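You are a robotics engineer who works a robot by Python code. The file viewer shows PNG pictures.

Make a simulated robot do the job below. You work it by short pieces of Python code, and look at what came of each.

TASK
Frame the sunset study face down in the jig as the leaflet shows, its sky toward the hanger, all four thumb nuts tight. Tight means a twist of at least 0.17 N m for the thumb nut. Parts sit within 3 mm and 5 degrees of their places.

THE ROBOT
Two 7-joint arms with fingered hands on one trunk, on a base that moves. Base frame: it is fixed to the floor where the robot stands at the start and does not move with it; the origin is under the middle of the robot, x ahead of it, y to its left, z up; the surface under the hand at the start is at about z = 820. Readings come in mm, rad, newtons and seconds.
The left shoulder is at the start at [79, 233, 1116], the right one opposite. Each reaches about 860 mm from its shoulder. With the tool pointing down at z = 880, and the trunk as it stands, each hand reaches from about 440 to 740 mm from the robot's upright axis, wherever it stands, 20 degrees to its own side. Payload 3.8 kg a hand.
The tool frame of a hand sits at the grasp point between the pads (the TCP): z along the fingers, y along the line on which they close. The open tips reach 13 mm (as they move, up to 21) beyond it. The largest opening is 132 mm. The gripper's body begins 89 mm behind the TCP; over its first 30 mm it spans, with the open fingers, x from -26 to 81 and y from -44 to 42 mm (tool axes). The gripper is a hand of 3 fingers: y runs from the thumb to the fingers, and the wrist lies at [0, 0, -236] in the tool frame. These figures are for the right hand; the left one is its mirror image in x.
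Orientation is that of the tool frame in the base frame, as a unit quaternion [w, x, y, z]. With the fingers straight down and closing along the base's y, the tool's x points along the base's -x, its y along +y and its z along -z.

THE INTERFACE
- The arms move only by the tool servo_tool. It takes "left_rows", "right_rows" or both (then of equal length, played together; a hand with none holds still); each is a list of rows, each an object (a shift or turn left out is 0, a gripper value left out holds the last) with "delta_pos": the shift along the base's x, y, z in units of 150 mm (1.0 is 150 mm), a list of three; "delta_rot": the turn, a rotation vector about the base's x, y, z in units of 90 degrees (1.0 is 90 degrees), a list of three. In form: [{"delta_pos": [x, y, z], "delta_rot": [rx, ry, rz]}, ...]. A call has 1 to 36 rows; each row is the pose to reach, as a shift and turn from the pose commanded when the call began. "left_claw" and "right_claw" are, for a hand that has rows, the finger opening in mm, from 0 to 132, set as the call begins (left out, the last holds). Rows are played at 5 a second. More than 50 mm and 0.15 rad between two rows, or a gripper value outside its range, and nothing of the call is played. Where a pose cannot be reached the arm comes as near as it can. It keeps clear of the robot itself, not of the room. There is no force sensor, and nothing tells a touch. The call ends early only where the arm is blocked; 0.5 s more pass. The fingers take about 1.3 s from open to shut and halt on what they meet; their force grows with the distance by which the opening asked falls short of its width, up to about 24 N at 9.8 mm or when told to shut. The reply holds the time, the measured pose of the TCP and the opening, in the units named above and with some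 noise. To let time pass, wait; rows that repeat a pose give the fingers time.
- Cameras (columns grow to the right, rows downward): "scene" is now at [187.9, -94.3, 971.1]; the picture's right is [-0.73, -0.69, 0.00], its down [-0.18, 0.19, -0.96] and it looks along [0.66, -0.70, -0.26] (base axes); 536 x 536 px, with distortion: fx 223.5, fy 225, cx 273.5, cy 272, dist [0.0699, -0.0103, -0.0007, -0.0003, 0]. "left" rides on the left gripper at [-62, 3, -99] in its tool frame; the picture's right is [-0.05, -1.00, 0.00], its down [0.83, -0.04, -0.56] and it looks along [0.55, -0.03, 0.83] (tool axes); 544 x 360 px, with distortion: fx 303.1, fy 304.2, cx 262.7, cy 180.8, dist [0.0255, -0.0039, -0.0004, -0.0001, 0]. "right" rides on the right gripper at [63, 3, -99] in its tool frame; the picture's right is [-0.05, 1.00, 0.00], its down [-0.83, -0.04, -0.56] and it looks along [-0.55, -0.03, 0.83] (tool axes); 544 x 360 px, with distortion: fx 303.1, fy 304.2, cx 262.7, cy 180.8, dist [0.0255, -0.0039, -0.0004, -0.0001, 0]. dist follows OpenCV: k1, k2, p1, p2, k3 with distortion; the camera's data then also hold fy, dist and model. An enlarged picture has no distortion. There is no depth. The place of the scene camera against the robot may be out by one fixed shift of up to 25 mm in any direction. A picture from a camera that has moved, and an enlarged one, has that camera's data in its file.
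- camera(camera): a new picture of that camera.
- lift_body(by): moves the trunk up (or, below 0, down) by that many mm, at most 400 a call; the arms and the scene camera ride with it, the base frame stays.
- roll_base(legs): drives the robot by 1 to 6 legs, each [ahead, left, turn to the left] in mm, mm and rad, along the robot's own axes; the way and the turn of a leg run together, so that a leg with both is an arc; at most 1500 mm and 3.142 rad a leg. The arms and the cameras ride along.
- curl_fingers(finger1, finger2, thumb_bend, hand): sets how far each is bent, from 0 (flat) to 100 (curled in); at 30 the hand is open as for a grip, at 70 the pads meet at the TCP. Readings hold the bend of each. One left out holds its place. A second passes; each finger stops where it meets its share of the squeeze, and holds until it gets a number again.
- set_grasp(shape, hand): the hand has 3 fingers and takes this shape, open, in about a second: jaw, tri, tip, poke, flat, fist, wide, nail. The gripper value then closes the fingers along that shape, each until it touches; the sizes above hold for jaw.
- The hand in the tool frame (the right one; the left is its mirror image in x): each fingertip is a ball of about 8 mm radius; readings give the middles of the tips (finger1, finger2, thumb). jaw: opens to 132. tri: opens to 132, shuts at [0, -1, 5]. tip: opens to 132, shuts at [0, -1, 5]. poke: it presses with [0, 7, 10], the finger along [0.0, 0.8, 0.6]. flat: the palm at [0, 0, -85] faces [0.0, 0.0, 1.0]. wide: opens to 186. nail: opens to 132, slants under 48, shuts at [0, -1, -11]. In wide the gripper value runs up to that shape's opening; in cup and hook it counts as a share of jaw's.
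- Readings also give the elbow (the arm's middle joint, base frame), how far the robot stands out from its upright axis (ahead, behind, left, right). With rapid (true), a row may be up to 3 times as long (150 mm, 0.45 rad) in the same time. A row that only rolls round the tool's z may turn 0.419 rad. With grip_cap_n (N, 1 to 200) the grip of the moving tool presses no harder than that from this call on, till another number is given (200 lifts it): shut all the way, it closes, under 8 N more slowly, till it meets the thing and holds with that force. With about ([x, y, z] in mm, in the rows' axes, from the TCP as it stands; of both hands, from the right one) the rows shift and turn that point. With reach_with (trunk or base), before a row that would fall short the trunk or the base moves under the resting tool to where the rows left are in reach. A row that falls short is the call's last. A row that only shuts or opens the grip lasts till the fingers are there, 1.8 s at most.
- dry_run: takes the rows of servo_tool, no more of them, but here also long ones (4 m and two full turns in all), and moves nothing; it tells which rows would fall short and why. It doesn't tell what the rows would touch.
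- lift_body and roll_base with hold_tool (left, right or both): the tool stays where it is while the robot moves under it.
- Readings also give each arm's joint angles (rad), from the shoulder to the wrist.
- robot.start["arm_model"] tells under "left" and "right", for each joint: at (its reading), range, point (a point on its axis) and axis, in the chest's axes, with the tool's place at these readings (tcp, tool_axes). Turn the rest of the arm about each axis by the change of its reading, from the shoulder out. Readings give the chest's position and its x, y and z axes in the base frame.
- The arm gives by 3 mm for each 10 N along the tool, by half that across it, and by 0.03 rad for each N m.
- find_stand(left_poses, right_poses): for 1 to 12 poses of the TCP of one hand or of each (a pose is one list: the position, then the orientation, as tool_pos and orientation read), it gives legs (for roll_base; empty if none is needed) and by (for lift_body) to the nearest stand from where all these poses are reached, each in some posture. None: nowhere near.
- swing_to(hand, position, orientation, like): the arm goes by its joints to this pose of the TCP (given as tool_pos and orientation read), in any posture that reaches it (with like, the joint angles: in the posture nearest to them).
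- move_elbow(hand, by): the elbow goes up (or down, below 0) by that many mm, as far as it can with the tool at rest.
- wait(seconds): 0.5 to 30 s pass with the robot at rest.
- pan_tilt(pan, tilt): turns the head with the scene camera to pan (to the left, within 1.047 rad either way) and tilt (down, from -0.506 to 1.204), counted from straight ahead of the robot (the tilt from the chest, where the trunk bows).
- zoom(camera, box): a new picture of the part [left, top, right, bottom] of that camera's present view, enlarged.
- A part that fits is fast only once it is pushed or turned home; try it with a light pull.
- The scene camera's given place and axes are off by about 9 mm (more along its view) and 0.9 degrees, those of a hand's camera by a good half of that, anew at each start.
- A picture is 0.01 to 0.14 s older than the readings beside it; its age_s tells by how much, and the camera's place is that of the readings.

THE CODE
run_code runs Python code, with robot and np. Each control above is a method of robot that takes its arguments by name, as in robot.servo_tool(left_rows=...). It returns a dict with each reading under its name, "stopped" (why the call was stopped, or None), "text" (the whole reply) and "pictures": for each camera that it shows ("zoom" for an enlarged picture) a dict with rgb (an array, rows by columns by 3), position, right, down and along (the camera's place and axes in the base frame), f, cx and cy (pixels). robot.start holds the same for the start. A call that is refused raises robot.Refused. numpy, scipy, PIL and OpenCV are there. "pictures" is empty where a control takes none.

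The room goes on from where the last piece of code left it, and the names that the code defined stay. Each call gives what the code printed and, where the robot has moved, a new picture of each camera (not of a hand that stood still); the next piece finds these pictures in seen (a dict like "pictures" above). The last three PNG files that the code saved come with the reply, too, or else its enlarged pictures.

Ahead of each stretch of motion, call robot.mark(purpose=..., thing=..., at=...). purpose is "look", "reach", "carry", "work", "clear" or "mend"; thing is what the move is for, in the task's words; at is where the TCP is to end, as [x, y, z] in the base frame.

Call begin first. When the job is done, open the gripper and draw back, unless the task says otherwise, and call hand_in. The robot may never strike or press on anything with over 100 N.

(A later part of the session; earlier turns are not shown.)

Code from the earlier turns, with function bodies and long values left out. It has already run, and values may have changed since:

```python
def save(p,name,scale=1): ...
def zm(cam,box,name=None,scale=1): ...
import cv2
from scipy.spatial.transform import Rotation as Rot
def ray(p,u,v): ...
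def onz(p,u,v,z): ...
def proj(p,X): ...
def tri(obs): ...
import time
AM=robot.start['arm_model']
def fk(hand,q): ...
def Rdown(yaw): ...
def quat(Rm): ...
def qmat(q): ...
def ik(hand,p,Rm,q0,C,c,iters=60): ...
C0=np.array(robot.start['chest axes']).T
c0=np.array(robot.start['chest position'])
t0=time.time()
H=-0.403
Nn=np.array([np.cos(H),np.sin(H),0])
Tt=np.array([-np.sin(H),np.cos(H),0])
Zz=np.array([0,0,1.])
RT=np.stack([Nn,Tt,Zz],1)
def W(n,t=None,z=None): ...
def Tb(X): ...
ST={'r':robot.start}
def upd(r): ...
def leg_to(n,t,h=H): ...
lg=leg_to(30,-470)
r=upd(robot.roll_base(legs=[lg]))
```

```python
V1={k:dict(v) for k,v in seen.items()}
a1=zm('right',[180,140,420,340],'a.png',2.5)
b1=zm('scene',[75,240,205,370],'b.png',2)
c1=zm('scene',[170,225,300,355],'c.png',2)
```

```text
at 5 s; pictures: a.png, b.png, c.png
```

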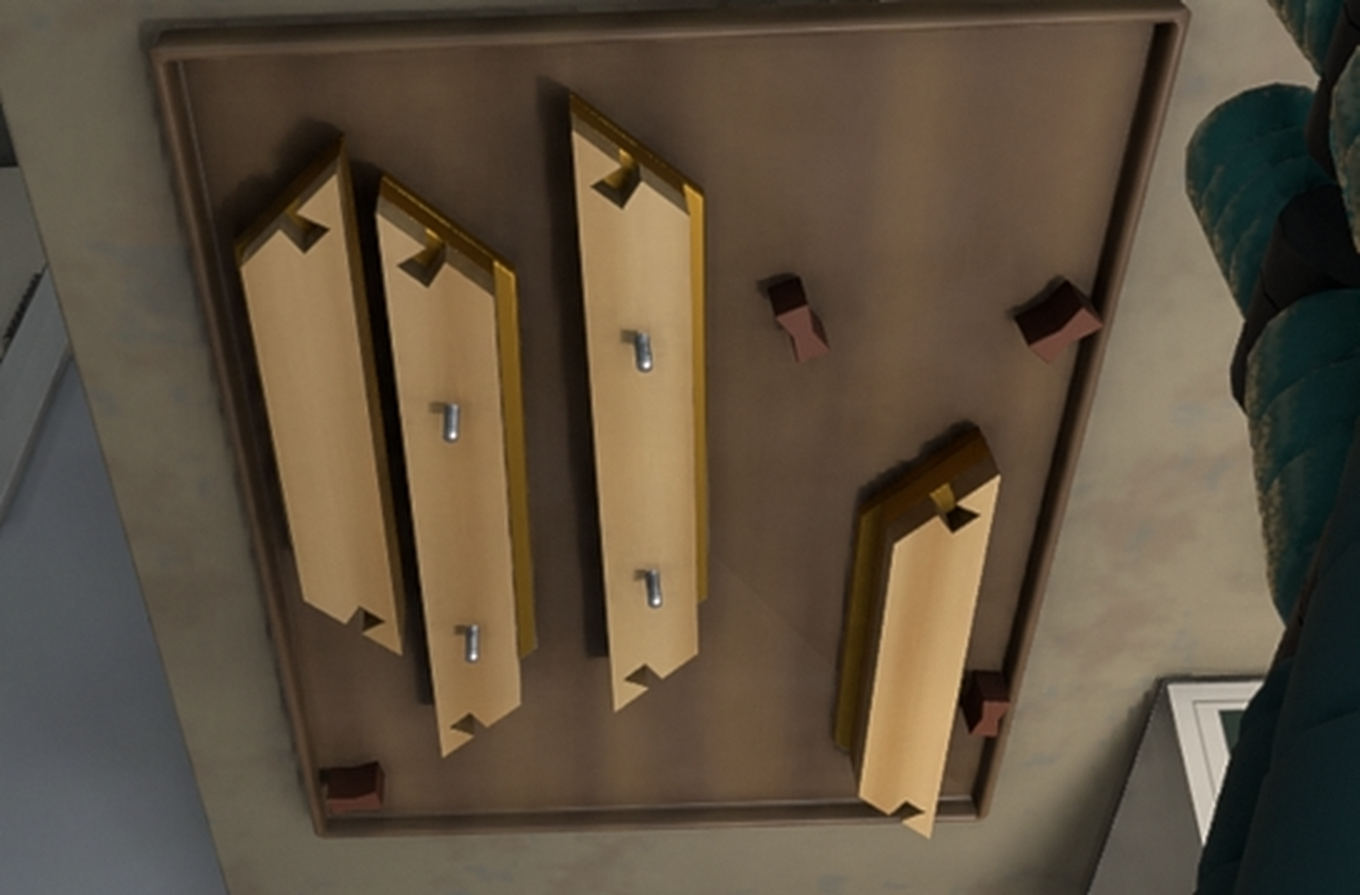

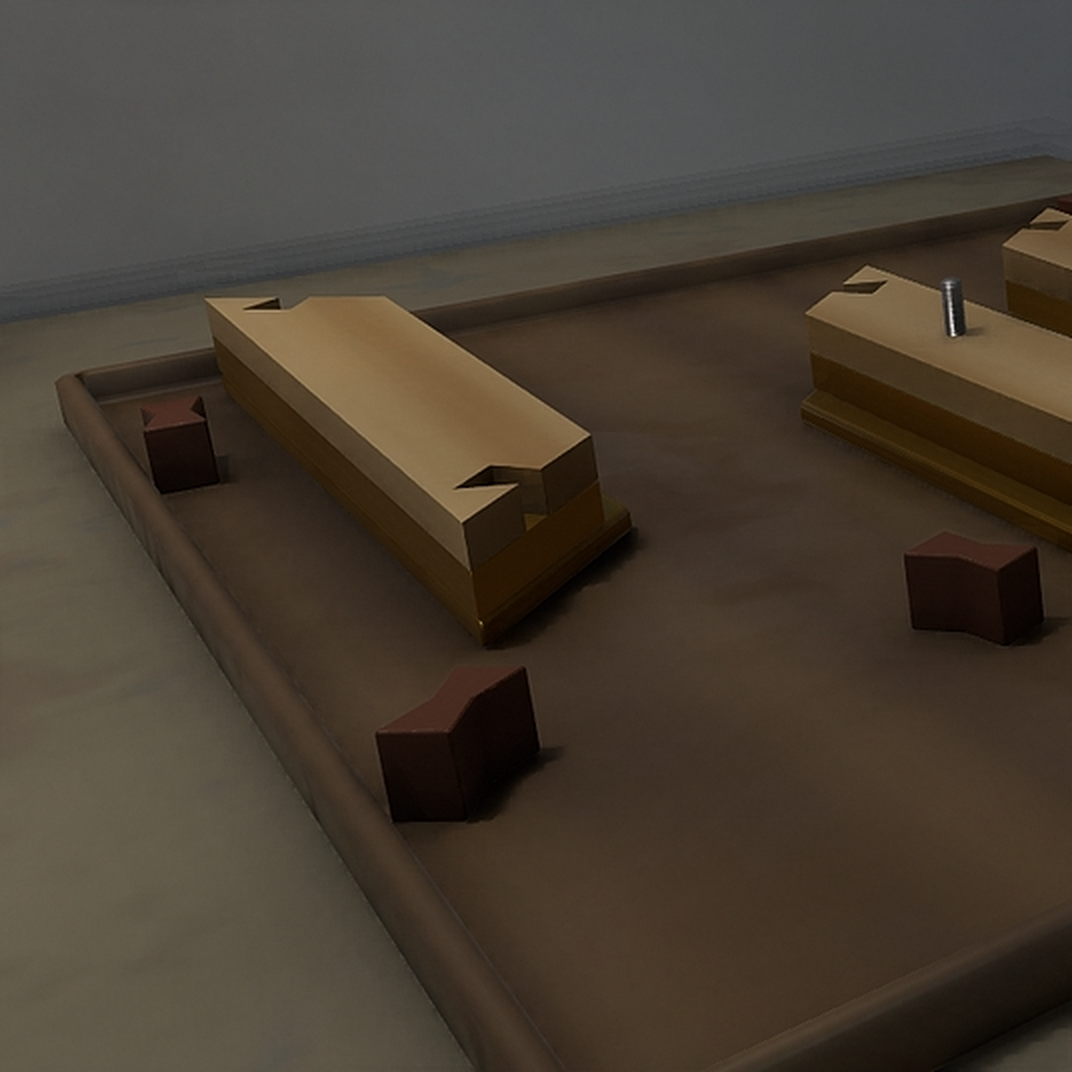

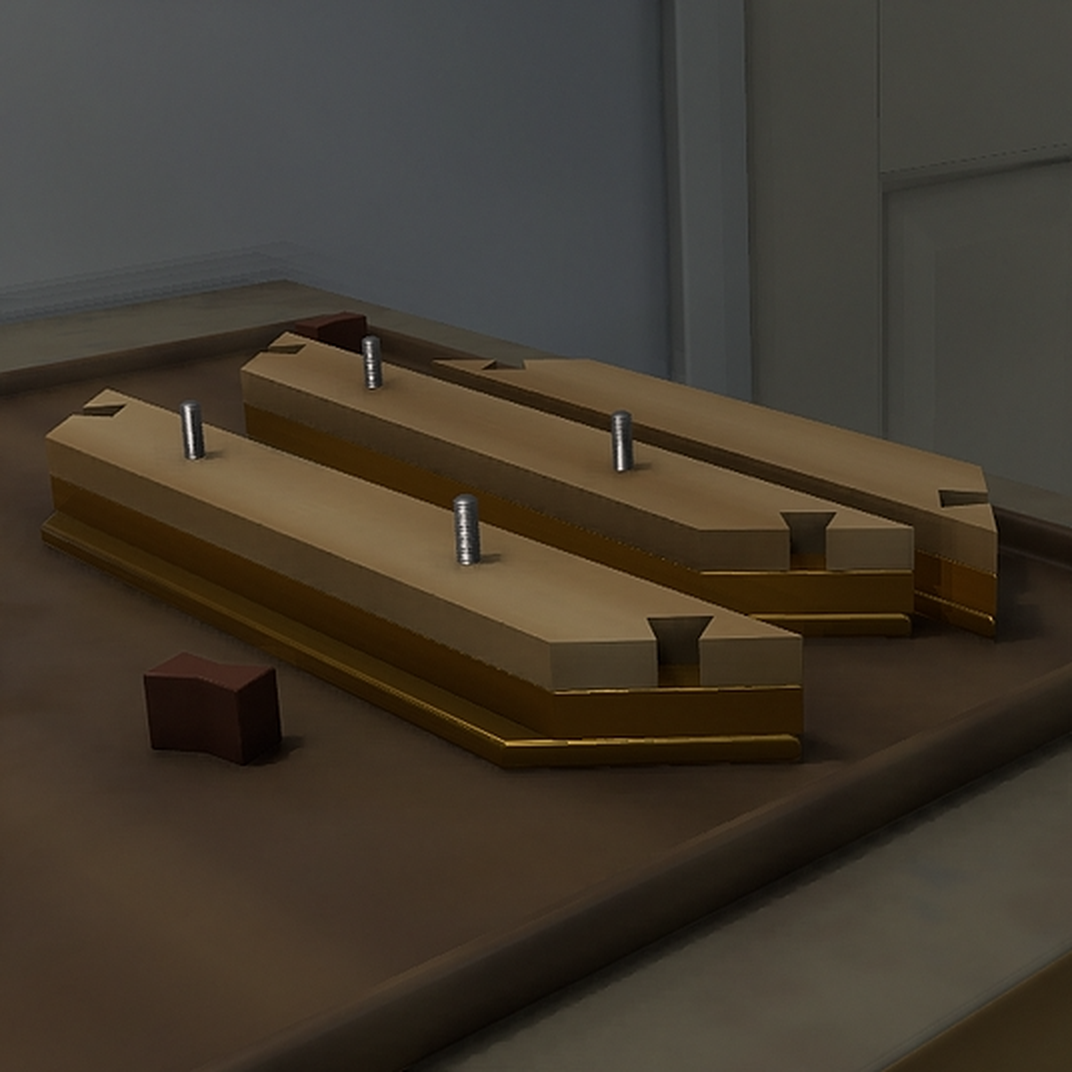

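```python
def us(U,V,s): return ((U+0.5)/s-0.5,(V+0.5)/s-0.5)
P={}
dat={'L1':([(573,124),(690,216),(697,653),(616,711),(645,366),(655,601)],c1,[(802,636),(550,641),(47,435),(107,389),(465,497),(191,403)]),
'L2':([(377,211),(495,295),(521,704),(444,756),(451,436),(472,655)],c1,[(913,526),(697,530),(242,369),(288,331),(621,412),(372,338)]),
'S2':([(337,172),(241,265),(305,599),(402,654)],c1,[(997,533),(983,467),(588,359),(432,361)]),
'S1':([(1000,474),(895,544),(860,795),(931,838)],b1,[(462,521),(591,434),(386,297),(205,298)])}
for k,(A,v,B) in dat.items():
    X=[]
    for pa,pb in zip(A,B):
        x,res=tri([(a1,*us(*pa,2.5)),(v,*us(*pb,2))]);X.append(Tb(x));print(k,Tb(x),res)
    X=np.array(X);P[k]=X
    print(' outer',np.linalg.norm(X[0]-X[3]),'inner',np.linalg.norm(X[1]-X[2]))
print(Tb(a1['position']),Tb(c1['position']))
```

```text
L1 [ 460.61 -803.77  827.53] [0.55, 0.55]
L1 [ 495.49 -767.89  827.83] [1.51, 1.51]
L1 [ 710.18 -761.56  828.01] [3.6, 3.6]
L1 [ 746.17 -794.84  827.82] [4.13, 4.13]
L1 [ 544.81 -783.3   842.42] [1.79, 1.79]
L1 [ 661.06 -779.62  842.33] [2.77, 2.77]
 outer 285.6988112919692 inner 214.78154100361317
L2 [ 489.15 -867.27  827.54] [1.39, 1.39]
L2 [ 524.59 -831.91  827.26] [1.86, 1.86]
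L2 [ 739.61 -834.5   827.64] [4.27, 4.27]
L2 [ 773.08 -869.46  828.17] [4.54, 4.54]
L2 [ 572.98 -849.72  842.39] [2.18, 2.18]
L2 [ 689.05 -850.64  842.37] [3.07, 3.07]
 outer 283.9377340952125 inner 215.03723908976565
S2 [ 473.78 -878.44  826.91] [1.76, 1.76]
S2 [ 508.09 -914.28  827.09] [2.08, 2.08]
S2 [ 671.19 -915.7   827.18] [3.36, 3.36]
S2 [ 705.91 -881.03  827.18] [3.85, 3.85]
 outer 232.13616646997295 inner 163.10872200023715
S1 [ 614.83 -653.34  828.38] [2.3, 2.3]
S1 [ 649.82 -687.97  828.3 ] [2.87, 2.87]
S1 [ 810.19 -687.79  828.37] [4.6, 4.6]
S1 [ 844.49 -652.84  828.73] [4.87, 4.87]
 outer 229.66220510755713 inner 160.3719854097029
[ 243.21 -810.66 1186.2 ] [ 218.25 -564.2   971.  ]
at 5 s; pictures: none, as the robot has not moved
```

```python
from scipy.spatial.transform import Slerp
from scipy.ndimage import gaussian_filter1d
D=np.pi/180
def RD(yawdeg): return Rdown(H+yawdeg*D)      # yaw relative to the table
def meas(h,r=None):
    r=r or ST['r'];return np.array(r[h+'_tool_pos'],float),qmat(r[h+'_orientation'])
CMD={}
def sync(h=None):
    for k in ([h] if h else ['left','right']): CMD[k]=meas(k)
sync()
def yawof(Rm):
    y=RT.T@Rm[:,1];return np.degrees(np.arctan2(-y[0],y[1]))
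def dense(h,wps,blend):
    p0,R0_=CMD[h];Ps=[p0];Rs=[R0_];Vs=[]
    for w in wps:
        p=W(w[0]);Rm=w[1] if w[1] is not None else Rs[-1];v=w[2] if len(w)>2 else 40
        if np.isscalar(Rm):Rm=RD(Rm)
        pa,Ra=Ps[-1],Rs[-1];rv=Rot.from_matrix(Rm@Ra.T).as_rotvec()
        T=max(np.linalg.norm(p-pa)/v,np.linalg.norm(rv)/0.135,0.05)
        n=max(int(np.ceil(T*20)),1)
        for i in range(1,n+1):
            Ps.append(pa+(p-pa)*i/n);Rs.append(Rot.from_rotvec(rv*i/n).as_matrix()@Ra)
    Ps=np.array(Ps);Q=Rot.from_matrix(np.array(Rs)).as_quat()
    for i in range(1,len(Q)):
        if Q[i]@Q[i-1]<0:Q[i]*=-1
    if blend>0:
        k=int(blend*20)
        def sm(A):
            A=np.vstack([np.repeat(A[:1],k,0),A,np.repeat(A[-1:],k,0)])
            return np.stack([np.convolve(A[:,j],np.ones(k+1)/(k+1),'valid') for j in range(A.shape[1])],1)
        Ps=sm(Ps);Q=sm(Q)
    return Ps,Q
def mkrows(h,Ps,Q,n):
    p0,R0_=CMD[h];rows=[];poses=[];prev=np.zeros(3)
    for i in range(1,n+1):
        s=(len(Ps)-1)*i/n;j=min(int(s),len(Ps)-2);f=s-j
        p=Ps[j]*(1-f)+Ps[j+1]*f;Rm=Rot.from_quat(Q[j]*(1-f)+Q[j+1]*f).as_matrix()
        poses.append((p,Rm))
    return poses
def torows(h,poses):
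    p0,R0_=CMD[h];rows=[]
    for p,Rm in poses:
        rv=Rot.from_matrix(Rm@R0_.T).as_rotvec()
        rows.append({'delta_pos':[float(x) for x in (p-p0)/150],'delta_rot':[float(x) for x in rv/(np.pi/2)]})
    return rows
def state(hs=('left','right')):
    r=ST['r']
    for h in hs:
        p,Rm=meas(h);e=Tb(p-CMD[h][0]);er=Tb(Rot.from_matrix(Rm@CMD[h][1].T).as_rotvec())/D
        print(h,'pos',Tb(p),'yaw %.2f'%yawof(Rm),'z-axis',(Tb(Rm[:,2])*100).round(1),'err',e,er,'grip',r[h+'_grip_width'],r[h+'_shape'],'\n   tips',r[h+'_fingertips'],'q',r[h+'_joint angles'],'elbow',Tb(r[h+'_elbow']).round())
    b=r['robot x, y, heading'];print('t',r['t'],'base',Tb([b[0],b[1],0])[:2],'head %.3f'%(b[2]-H),'chest z',r['chest position'][2],'stopped',r['stopped'])
TIPS=[]
def go(left=None,right=None,lc=None,rc=None,blend=1.5,dry=False,quiet=False,hold=0,**kw):
    plan={}
    for h,w in (('left',left),('right',right)):
        if w is not None: plan[h]=dense(h,w,blend)
    n=max(max(int(np.ceil((len(v[0])-1)/20)),1) for v in plan.values())
    poses={h:mkrows(h,*v,n) for h,v in plan.items()}
    for h in poses: poses[h]+= [poses[h][-1]]*hold
    n+=hold
    if dry:
        st=max(1,int(np.ceil(n/30)))
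        a={h+'_rows':torows(h,poses[h][::-1][::st][::-1]) for h in poses}
        r=robot.dry_run(**a);print(n,'rows;',r['text']);return r
    nch=int(np.ceil(n/36));edges=np.linspace(0,n,nch+1).round().astype(int)
    for i0,i1 in zip(edges[:-1],edges[1:]):
        a={h+'_rows':torows(h,poses[h][i0:i1]) for h in poses}
        if lc is not None:a['left_claw']=lc
        if rc is not None:a['right_claw']=rc
        r=upd(robot.servo_tool(**a,**kw))
        for h in poses: CMD[h]=poses[h][i1-1]
        for h in poses: TIPS.append((h,r[h+'_shape'],r[h+'_grip_width'],r[h+'_fingertips']))
        if r['stopped']:
            print('STOPPED',r['text']);break
    if not quiet: state(list(poses))
    return r
state()
L1c=(P['L1'][:4].mean(0));print(L1c)
d=P['L1'][3]-P['L1'][0];print(np.degrees(np.arctan2(d[1],d[0])))
go(left=[([530,-130,1040],90)],right=[([520,-790,1000],1.8),([603,-782,930],1.8)],dry=True)
```

```text
left pos [ 399.39 -517.09 1070.7 ] yaw 0.25 z-axis [  -0.2   -0.  -100. ] err [0. 0. 0.] [0. 0. 0.] grip 131.8 jaw 
   tips [[-12.0, 74.1, 4.9], [11.4, 74.7, 5.4], [0.2, -75.3, 3.7]] q [2.269, 0.613, -1.073, 1.737, -1.187, 1.799, 0.143] elbow [ 410. -232. 1227.]
right pos [ 304.89 -813.06 1087.5 ] yaw 0.13 z-axis [   0.    -0.2 -100. ] err [0. 0. 0.] [0. 0. 0.] grip 131.9 jaw 
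   tips [[12.8, 74.3, 5.4], [-11.8, 73.8, 5.0], [-0.1, -74.9, 3.6]] q [0.147, 1.812, 1.049, 2.201, -0.887, 2.005, 2.553] elbow [  144. -1020.  1181.]
t 4.8 base [  30.43 -470.67] head 0.004 chest z 1100.7 stopped None
[ 603.11 -782.01  827.8 ]
1.7906606365321303
14 rows; every row is in reach
left fingertips at the last pose, as now bent (base frame): [[373.0, -287.0, 1035.0], [363.0, -309.0, 1035.0], [505.0, -356.0, 1036.0]]
right fingertips at the last pose, as now bent (base frame): [[263.0, -883.0, 925.0], [286.0, -892.0, 925.0], [220.0, -1026.0, 926.0]]
at 5 s; pictures: scene
```

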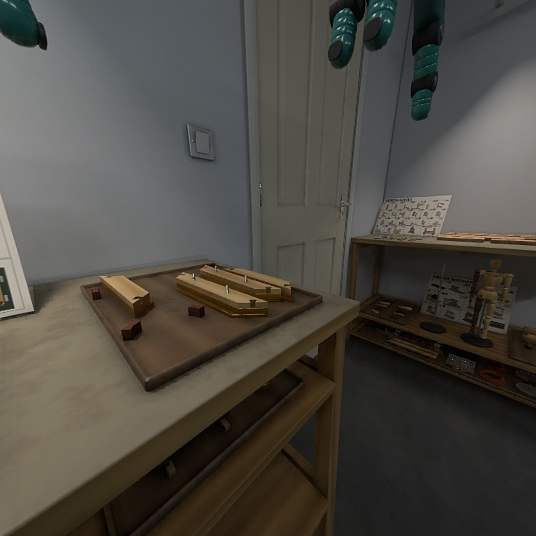

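```python
SZ={'scene':(536,536),'left':(544,360),'right':(544,360)}
VIEWS={}
def big(cam,box=None,m=4,name=None):
    """mosaic of zooms: undistorted picture, m times, over box (pixels of the present view)"""
    w,h=SZ[cam];p=robot.camera(camera=cam)['pictures'][cam]
    if box is None: box=[0,0,w,h]
    box=[max(0,box[0]),max(0,box[1]),min(w,box[2]),min(h,box[3])]
    def und(u,v):
        o,d=ray(p,u,v);return d@p['right']/(d@p['along']),d@p['down']/(d@p['along'])
    cs=np.array([und(u,v) for u in np.linspace(box[0],box[2],5) for v in np.linspace(box[1],box[3],5)])
    F=p['f']*m;x0,y0=cs.min(0);x1,y1=cs.max(0)
    Wd,Hd=int((x1-x0)*F)+1,int((y1-y0)*F)+1;cx,cy=-x0*F,-y0*F
    acc=np.zeros((Hd,Wd,3));wt=np.zeros((Hd,Wd))
    tw,th=w/m,h/m
    nx=max(1,int(np.ceil((box[2]-box[0]-tw)/(tw*0.88)))+1);ny=max(1,int(np.ceil((box[3]-box[1]-th)/(th*0.88)))+1)
    xs=np.linspace(box[0],box[2]-tw,nx) if nx>1 else [np.clip((box[0]+box[2]-tw)/2,0,w-tw)]
    ys=np.linspace(box[1],box[3]-th,ny) if ny>1 else [np.clip((box[1]+box[3]-th)/2,0,h-th)]
    for x in xs:
        for y in ys:
            z=robot.zoom(camera=cam,box=[float(x),float(y),float(min(x+tw,w)),float(min(y+th,h))])['pictures']['zoom']
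            s=F/z['f'];M=np.array([[s,0,cx-s*z['cx']],[0,s,cy-s*z['cy']]])
            hh,ww=z['rgb'].shape[:2]
            wi=np.minimum.outer(np.minimum(np.arange(hh),np.arange(hh)[::-1]),np.minimum(np.arange(ww),np.arange(ww)[::-1])).astype(np.float32).clip(0,20)
            w_=cv2.warpAffine(wi,M,(Wd,Hd));acc+=cv2.warpAffine(z['rgb'].astype(np.float32),M,(Wd,Hd),flags=cv2.INTER_CUBIC,borderMode=cv2.BORDER_REPLICATE)*w_[...,None];wt+=w_
    out=dict(rgb=(acc/np.maximum(wt,1e-6)[...,None]).clip(0,255).astype(np.uint8),position=p['position'],right=p['right'],down=p['down'],along=p['along'],f=F,cx=cx,cy=cy,cam=cam,r={k:v for k,v in ST['r'].items() if k!='pictures'})
    if name: VIEWS[name]=out
    return out
t0=time.time()
v=big('right',[130,90,470,360],4,'R1');print(time.time()-t0,v['rgb'].shape)
v=big('scene',[60,240,370,400],4,'S1');print(time.time()-t0,v['rgb'].shape)
v=big('left',[0,0,544,90],3,'L1');print(time.time()-t0,v['rgb'].shape)
save(VIEWS['R1'],'a.png');save(VIEWS['S1'],'b.png')
```

```text
7.215442180633545 (1070, 1349, 3)
11.139655351638794 (626, 1194, 3)
12.99627423286438 (270, 1601, 3)
at 5 s; pictures: a.png, b.png
```

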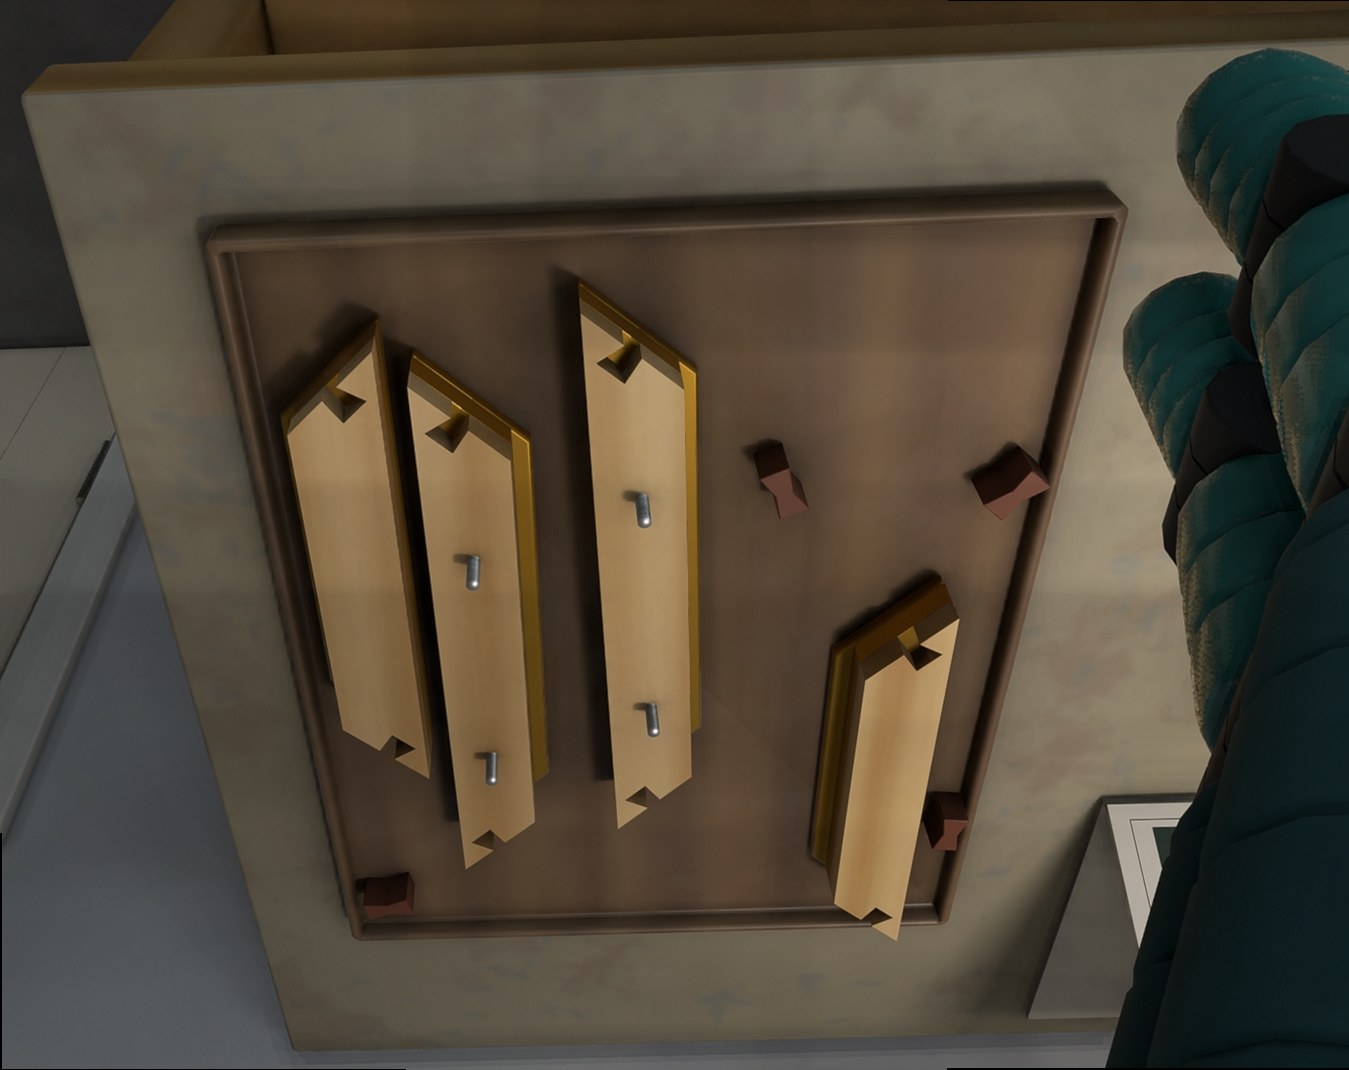

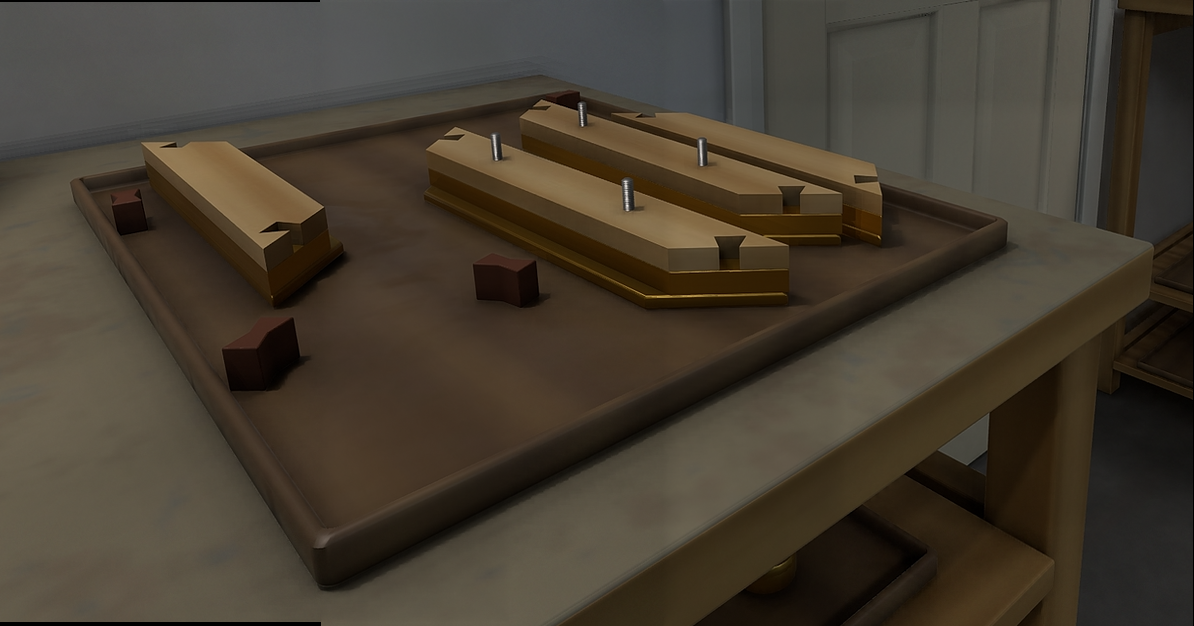

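```python
robot.mark(purpose='reach',thing='first long rail',at=list(W(603,-782,826)))
r=go(left=[([530,-130,1040],90)],right=[([520,-790,1000],1.8),([603,-782,915],1.8)],rc=54)
```

```text
left pos [ 530.04 -129.72 1040.7 ] yaw 89.93 z-axis [   0.4   -0.1 -100. ] err [0.04 0.28 0.7 ] [-0.03 -0.25 -0.07] grip 131.8 jaw 
   tips [[-12.0, 74.1, 4.9], [11.4, 74.7, 5.4], [0.2, -75.3, 3.7]] q [2.03, 1.504, -1.255, 1.649, -1.283, 1.784, 0.641] elbow [ 280.   18. 1205.]
right pos [ 601.06 -783.33  917.4 ] yaw 1.77 z-axis [   0.6    0.1 -100. ] err [-1.94 -1.33  2.4 ] [ 0.07 -0.34 -0.03] grip 54.6 jaw 
   tips [[12.3, 34.7, 4.4], [-12.4, 34.8, 4.6], [-0.3, -35.9, 4.2]] q [-1.18, 2.564, 1.637, 1.26, -1.351, 1.492, 2.042] elbow [ 323. -904. 1170.]
t 8.3 base [  30.45 -470.99] head 0.004 chest z 1102.8 stopped None
at 8 s; pictures: scene, right, left
```

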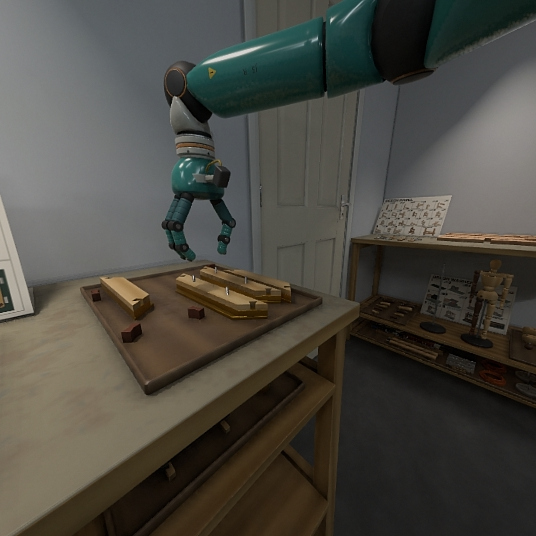

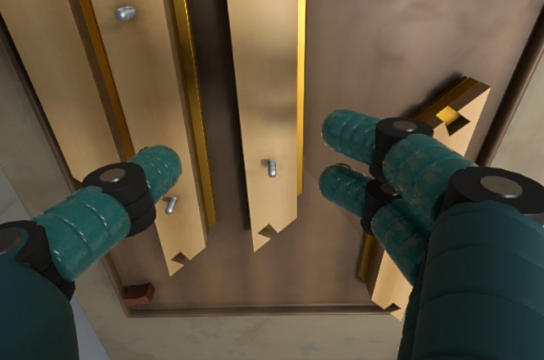

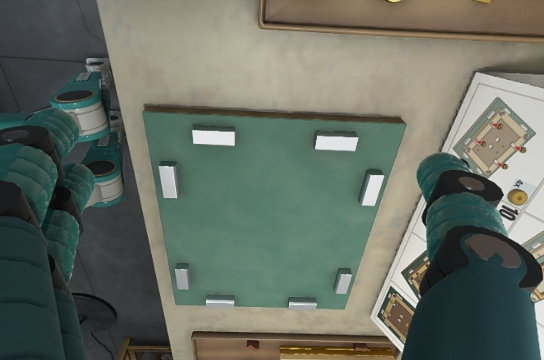

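```python
v=big('right',None,3,'R2');save(v,'a.png')
v=big('left',[120,80,430,340],5,'L2');save(v,'b.png')
v=big('scene',[60,150,370,400],4,'S2');save(v,'c.png')
def chest():
    r=ST['r'];return np.array(r['chest axes']).T,np.array(r['chest position'])
C,c=chest()
q0=np.array(ST['r']['right_joint angles'])
q1,ok=ik('right',W(603,-782,925),RD(1.8),[1.9,1.1,-1.1,1.3,-1.4,1.7,2.0],C,c);print(q1,ok)
for s in np.linspace(0,1,11):
    p,Rm,pts,_=fk('right',q0*(1-s)+q1*s);print(Tb(C@p+c),Tb(C@Rm[:,2]),Tb(C@pts[3]+c))
```

```text
[ 1.76  1.26 -1.17  1.45 -1.49  1.64  2.15] True
[ 599.53 -782.85  917.73] [ 0.01  0.   -1.  ] [ 323.64 -901.02 1169.26]
[ 600.31 -870.47  990.82] [ 0.11 -0.16 -0.98] [ 289.45 -920.52 1219.64]
[ 576.39 -954.78 1047.36] [ 0.16 -0.25 -0.95] [ 245.39 -944.   1247.28]
[  538.02 -1025.42  1071.92] [ 0.17 -0.28 -0.94] [ 202.   -969.36 1250.09]
[  502.17 -1072.19  1059.85] [ 0.17 -0.24 -0.96] [ 169.66 -993.29 1230.63]
[  484.12 -1086.96  1019.62] [ 0.15 -0.15 -0.98] [  156.46 -1011.81  1195.94]
[  490.33 -1066.33   968.68] [ 0.13 -0.03 -0.99] [  166.25 -1020.97  1156.22]
[  516.34 -1013.57   925.53] [ 0.09  0.07 -0.99] [  197.72 -1017.71  1122.7 ]
[ 550.6  -938.76  902.57] [ 0.04  0.13 -0.99] [  244.51 -1000.5   1105.25]
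[ 581.44 -856.51  903.31] [ 0.    0.11 -0.99] [ 296.64 -969.72 1110.22]
[ 602.95 -782.01  924.97] [ 0. -0. -1.] [ 342.62 -927.6  1139.29]
at 8 s; pictures: a.png, b.png, c.png
```

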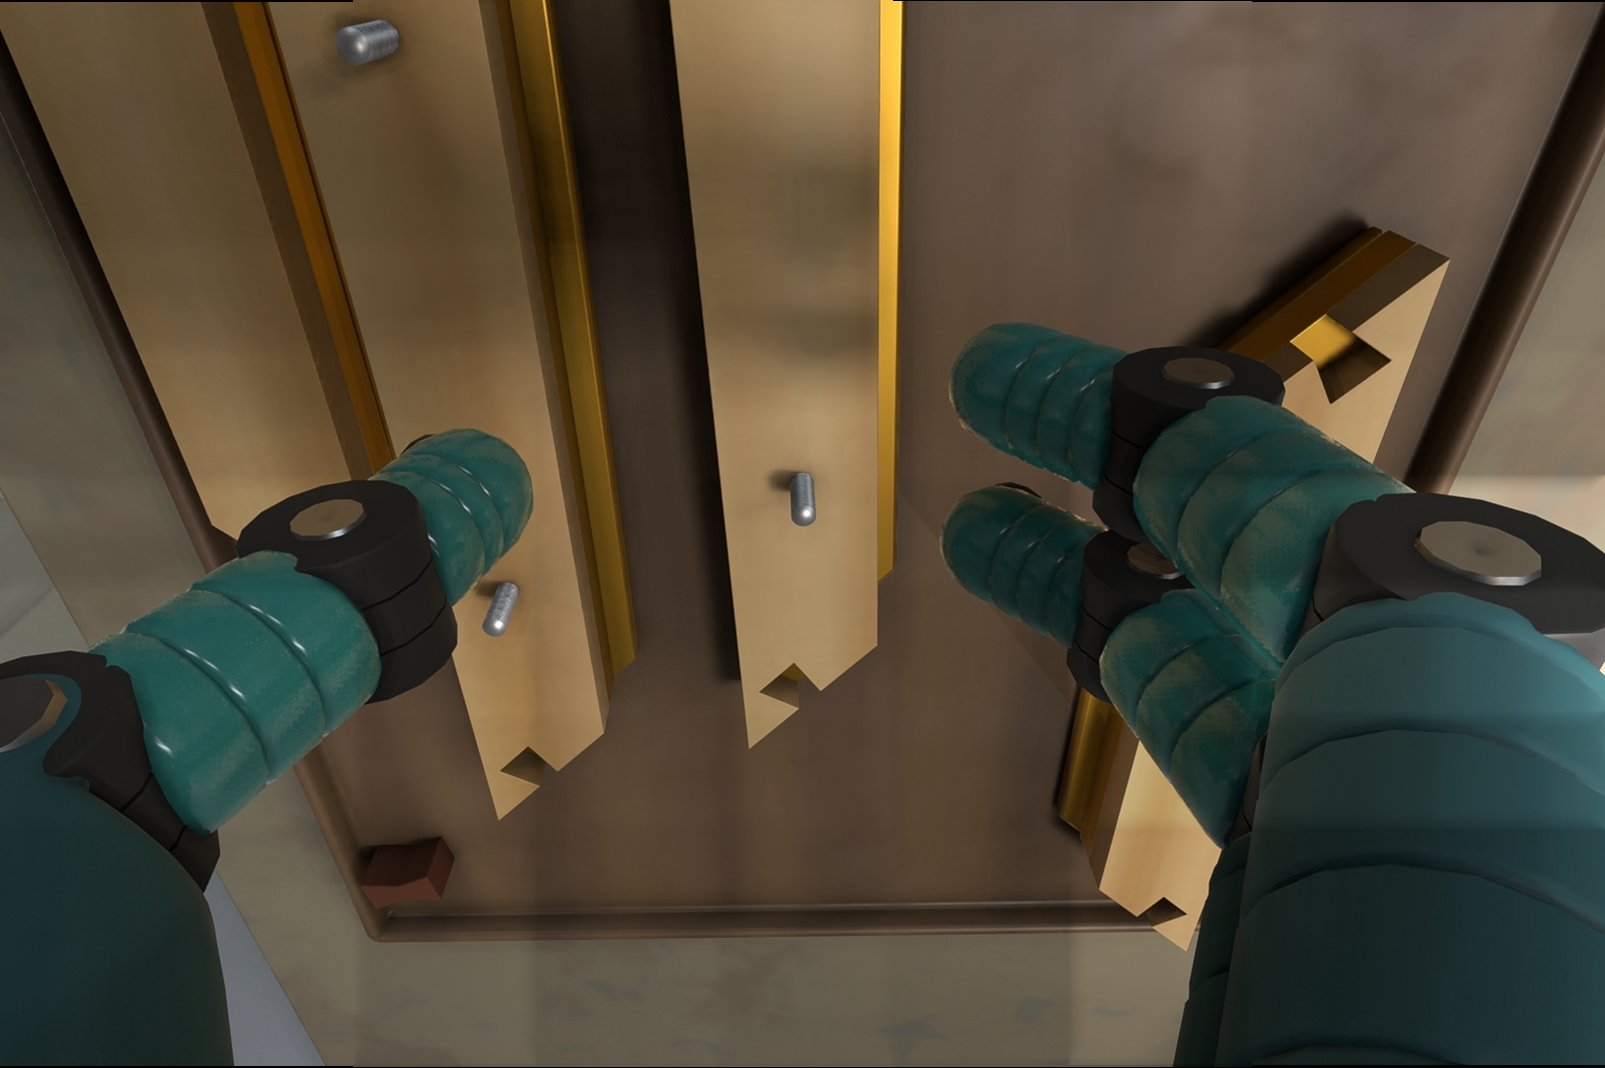

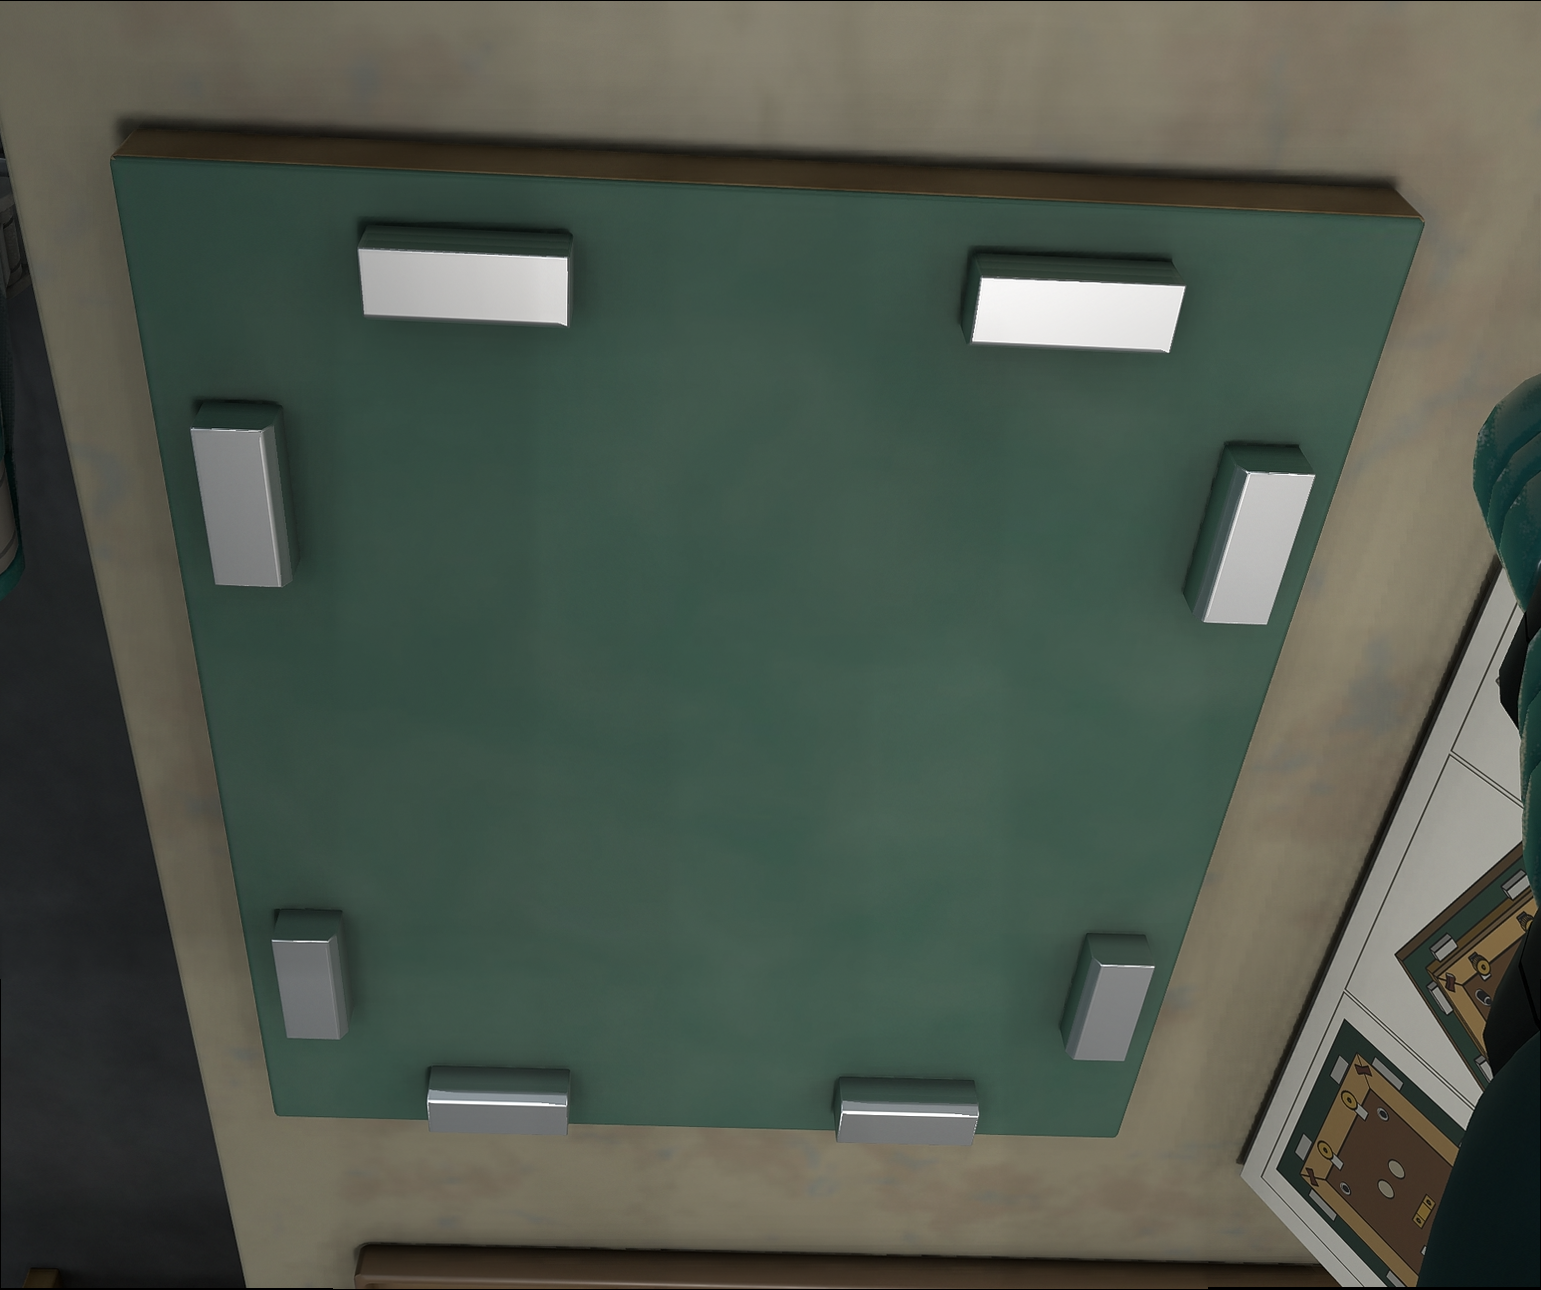

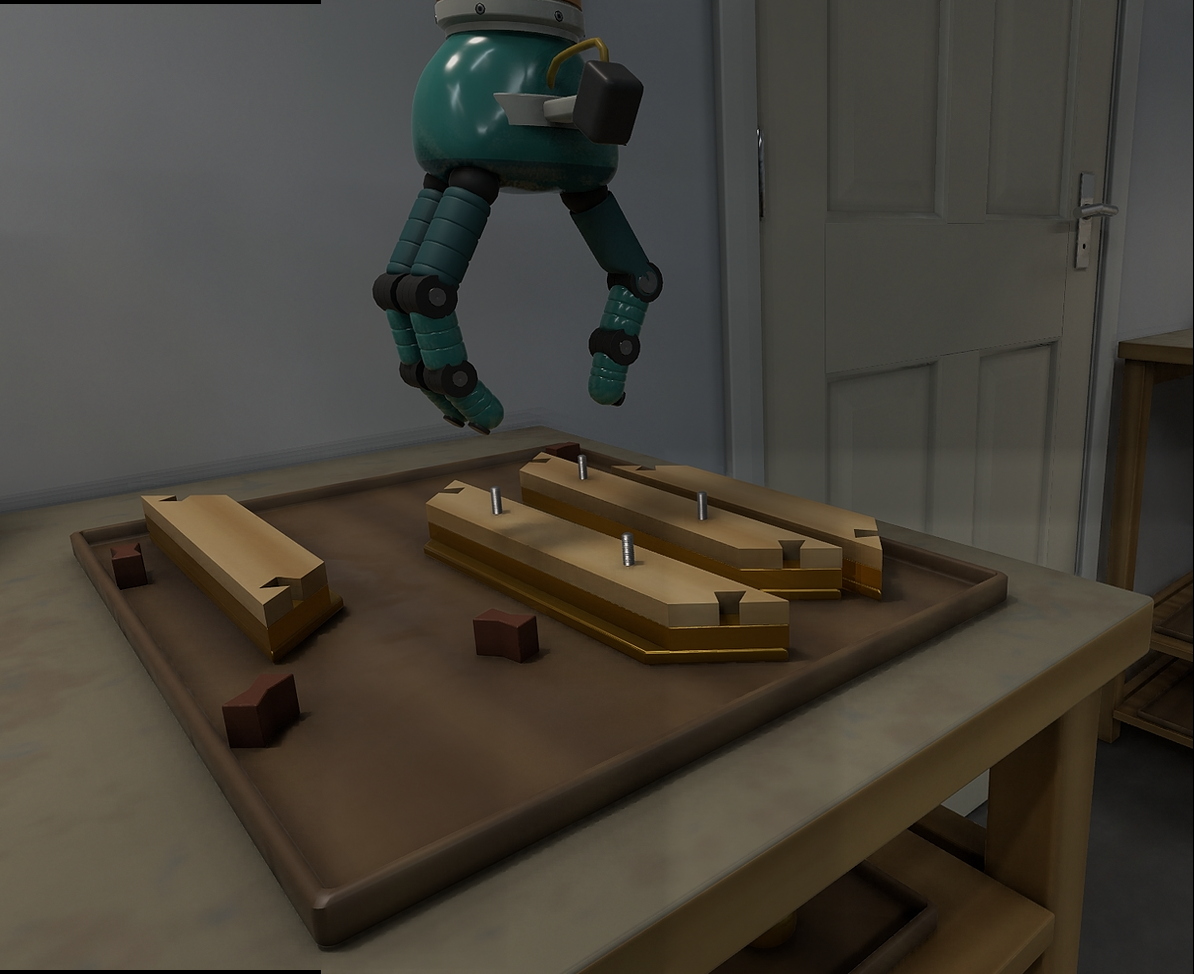

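```python
q1,ok=ik('right',W(603,-782,930),RD(181.8),[1.9,1.1,-1.1,1.3,-1.4,1.7,-1.0],C,c);print(q1,ok)
robot.mark(purpose='reach',thing='first long rail',at=list(W(603,-782,826)))
try:
    r=upd(robot.swing_to(hand='right',position=[float(x) for x in W(603,-782,930)],orientation=[float(x) for x in quat(RD(181.8))],like=[float(x) for x in q1]))
    CMD['right']=(W(603,-782,930),RD(181.8));state()
except robot.Refused as e: print('refused',e)
```

```text
[ 1.76  1.26 -1.16  1.45 -1.48  1.65 -0.99] True
left pos [ 529.6  -129.47 1040.5 ] yaw 89.83 z-axis [   0.4   -0.1 -100. ] err [-0.4   0.53  0.5 ] [-0.03 -0.25 -0.17] grip 131.8 jaw 
   tips [[-12.0, 74.1, 4.9], [11.4, 74.7, 5.4], [0.2, -75.3, 3.7]] q [2.046, 1.506, -1.272, 1.651, -1.278, 1.778, 0.639] elbow [ 282.   20. 1209.]
right pos [ 602.93 -782.1   930.  ] yaw -178.34 z-axis [  -0.2   -0.2 -100. ] err [-0.07 -0.1   0.  ] [-0.14  0.09 -0.14] grip 54.6 jaw 
   tips [[12.3, 34.7, 4.4], [-12.4, 34.8, 4.6], [-0.3, -35.9, 4.2]] q [1.742, 1.253, -1.115, 1.456, -1.504, 1.67, -0.988] elbow [ 343. -928. 1133.]
t 14.6 base [  30.41 -470.9 ] head 0.004 chest z 1102.4 stopped None
at 15 s; pictures: scene, right
```

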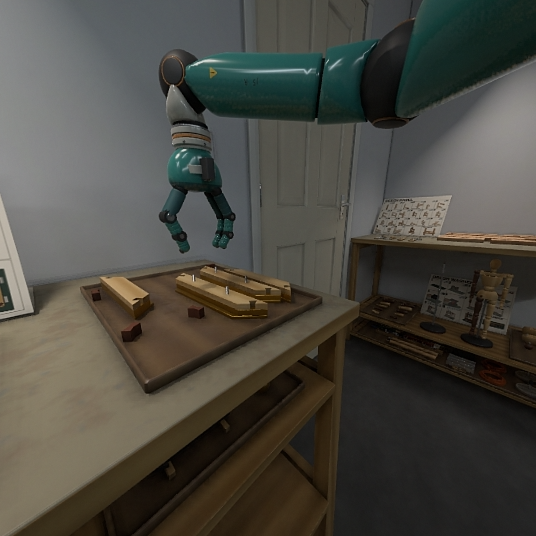

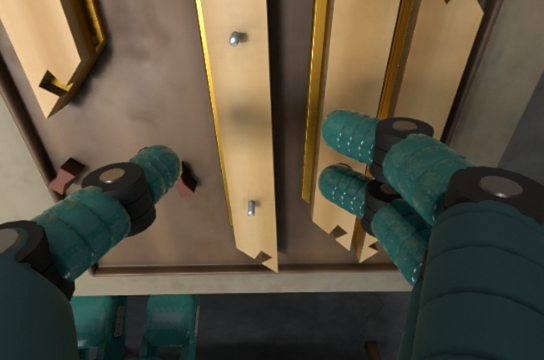

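```python
v=big('right',None,3,'R3');save(v,'a.png')
v=big('scene',[60,150,370,400],4,'S3')
for uv in [(1307,349),(1356,324),(1391,360),(1332,402),(1449,260)]: print(Tb(onz(VIEWS['R2'],*uv,828)))
```

```text
[ 618.11 -666.96  828.  ]
[ 612.61 -658.12  828.  ]
[ 621.15 -647.62  828.  ]
[ 631.09 -657.41  828.  ]
[ 599.13 -643.44  828.  ]
at 15 s; pictures: a.png
```

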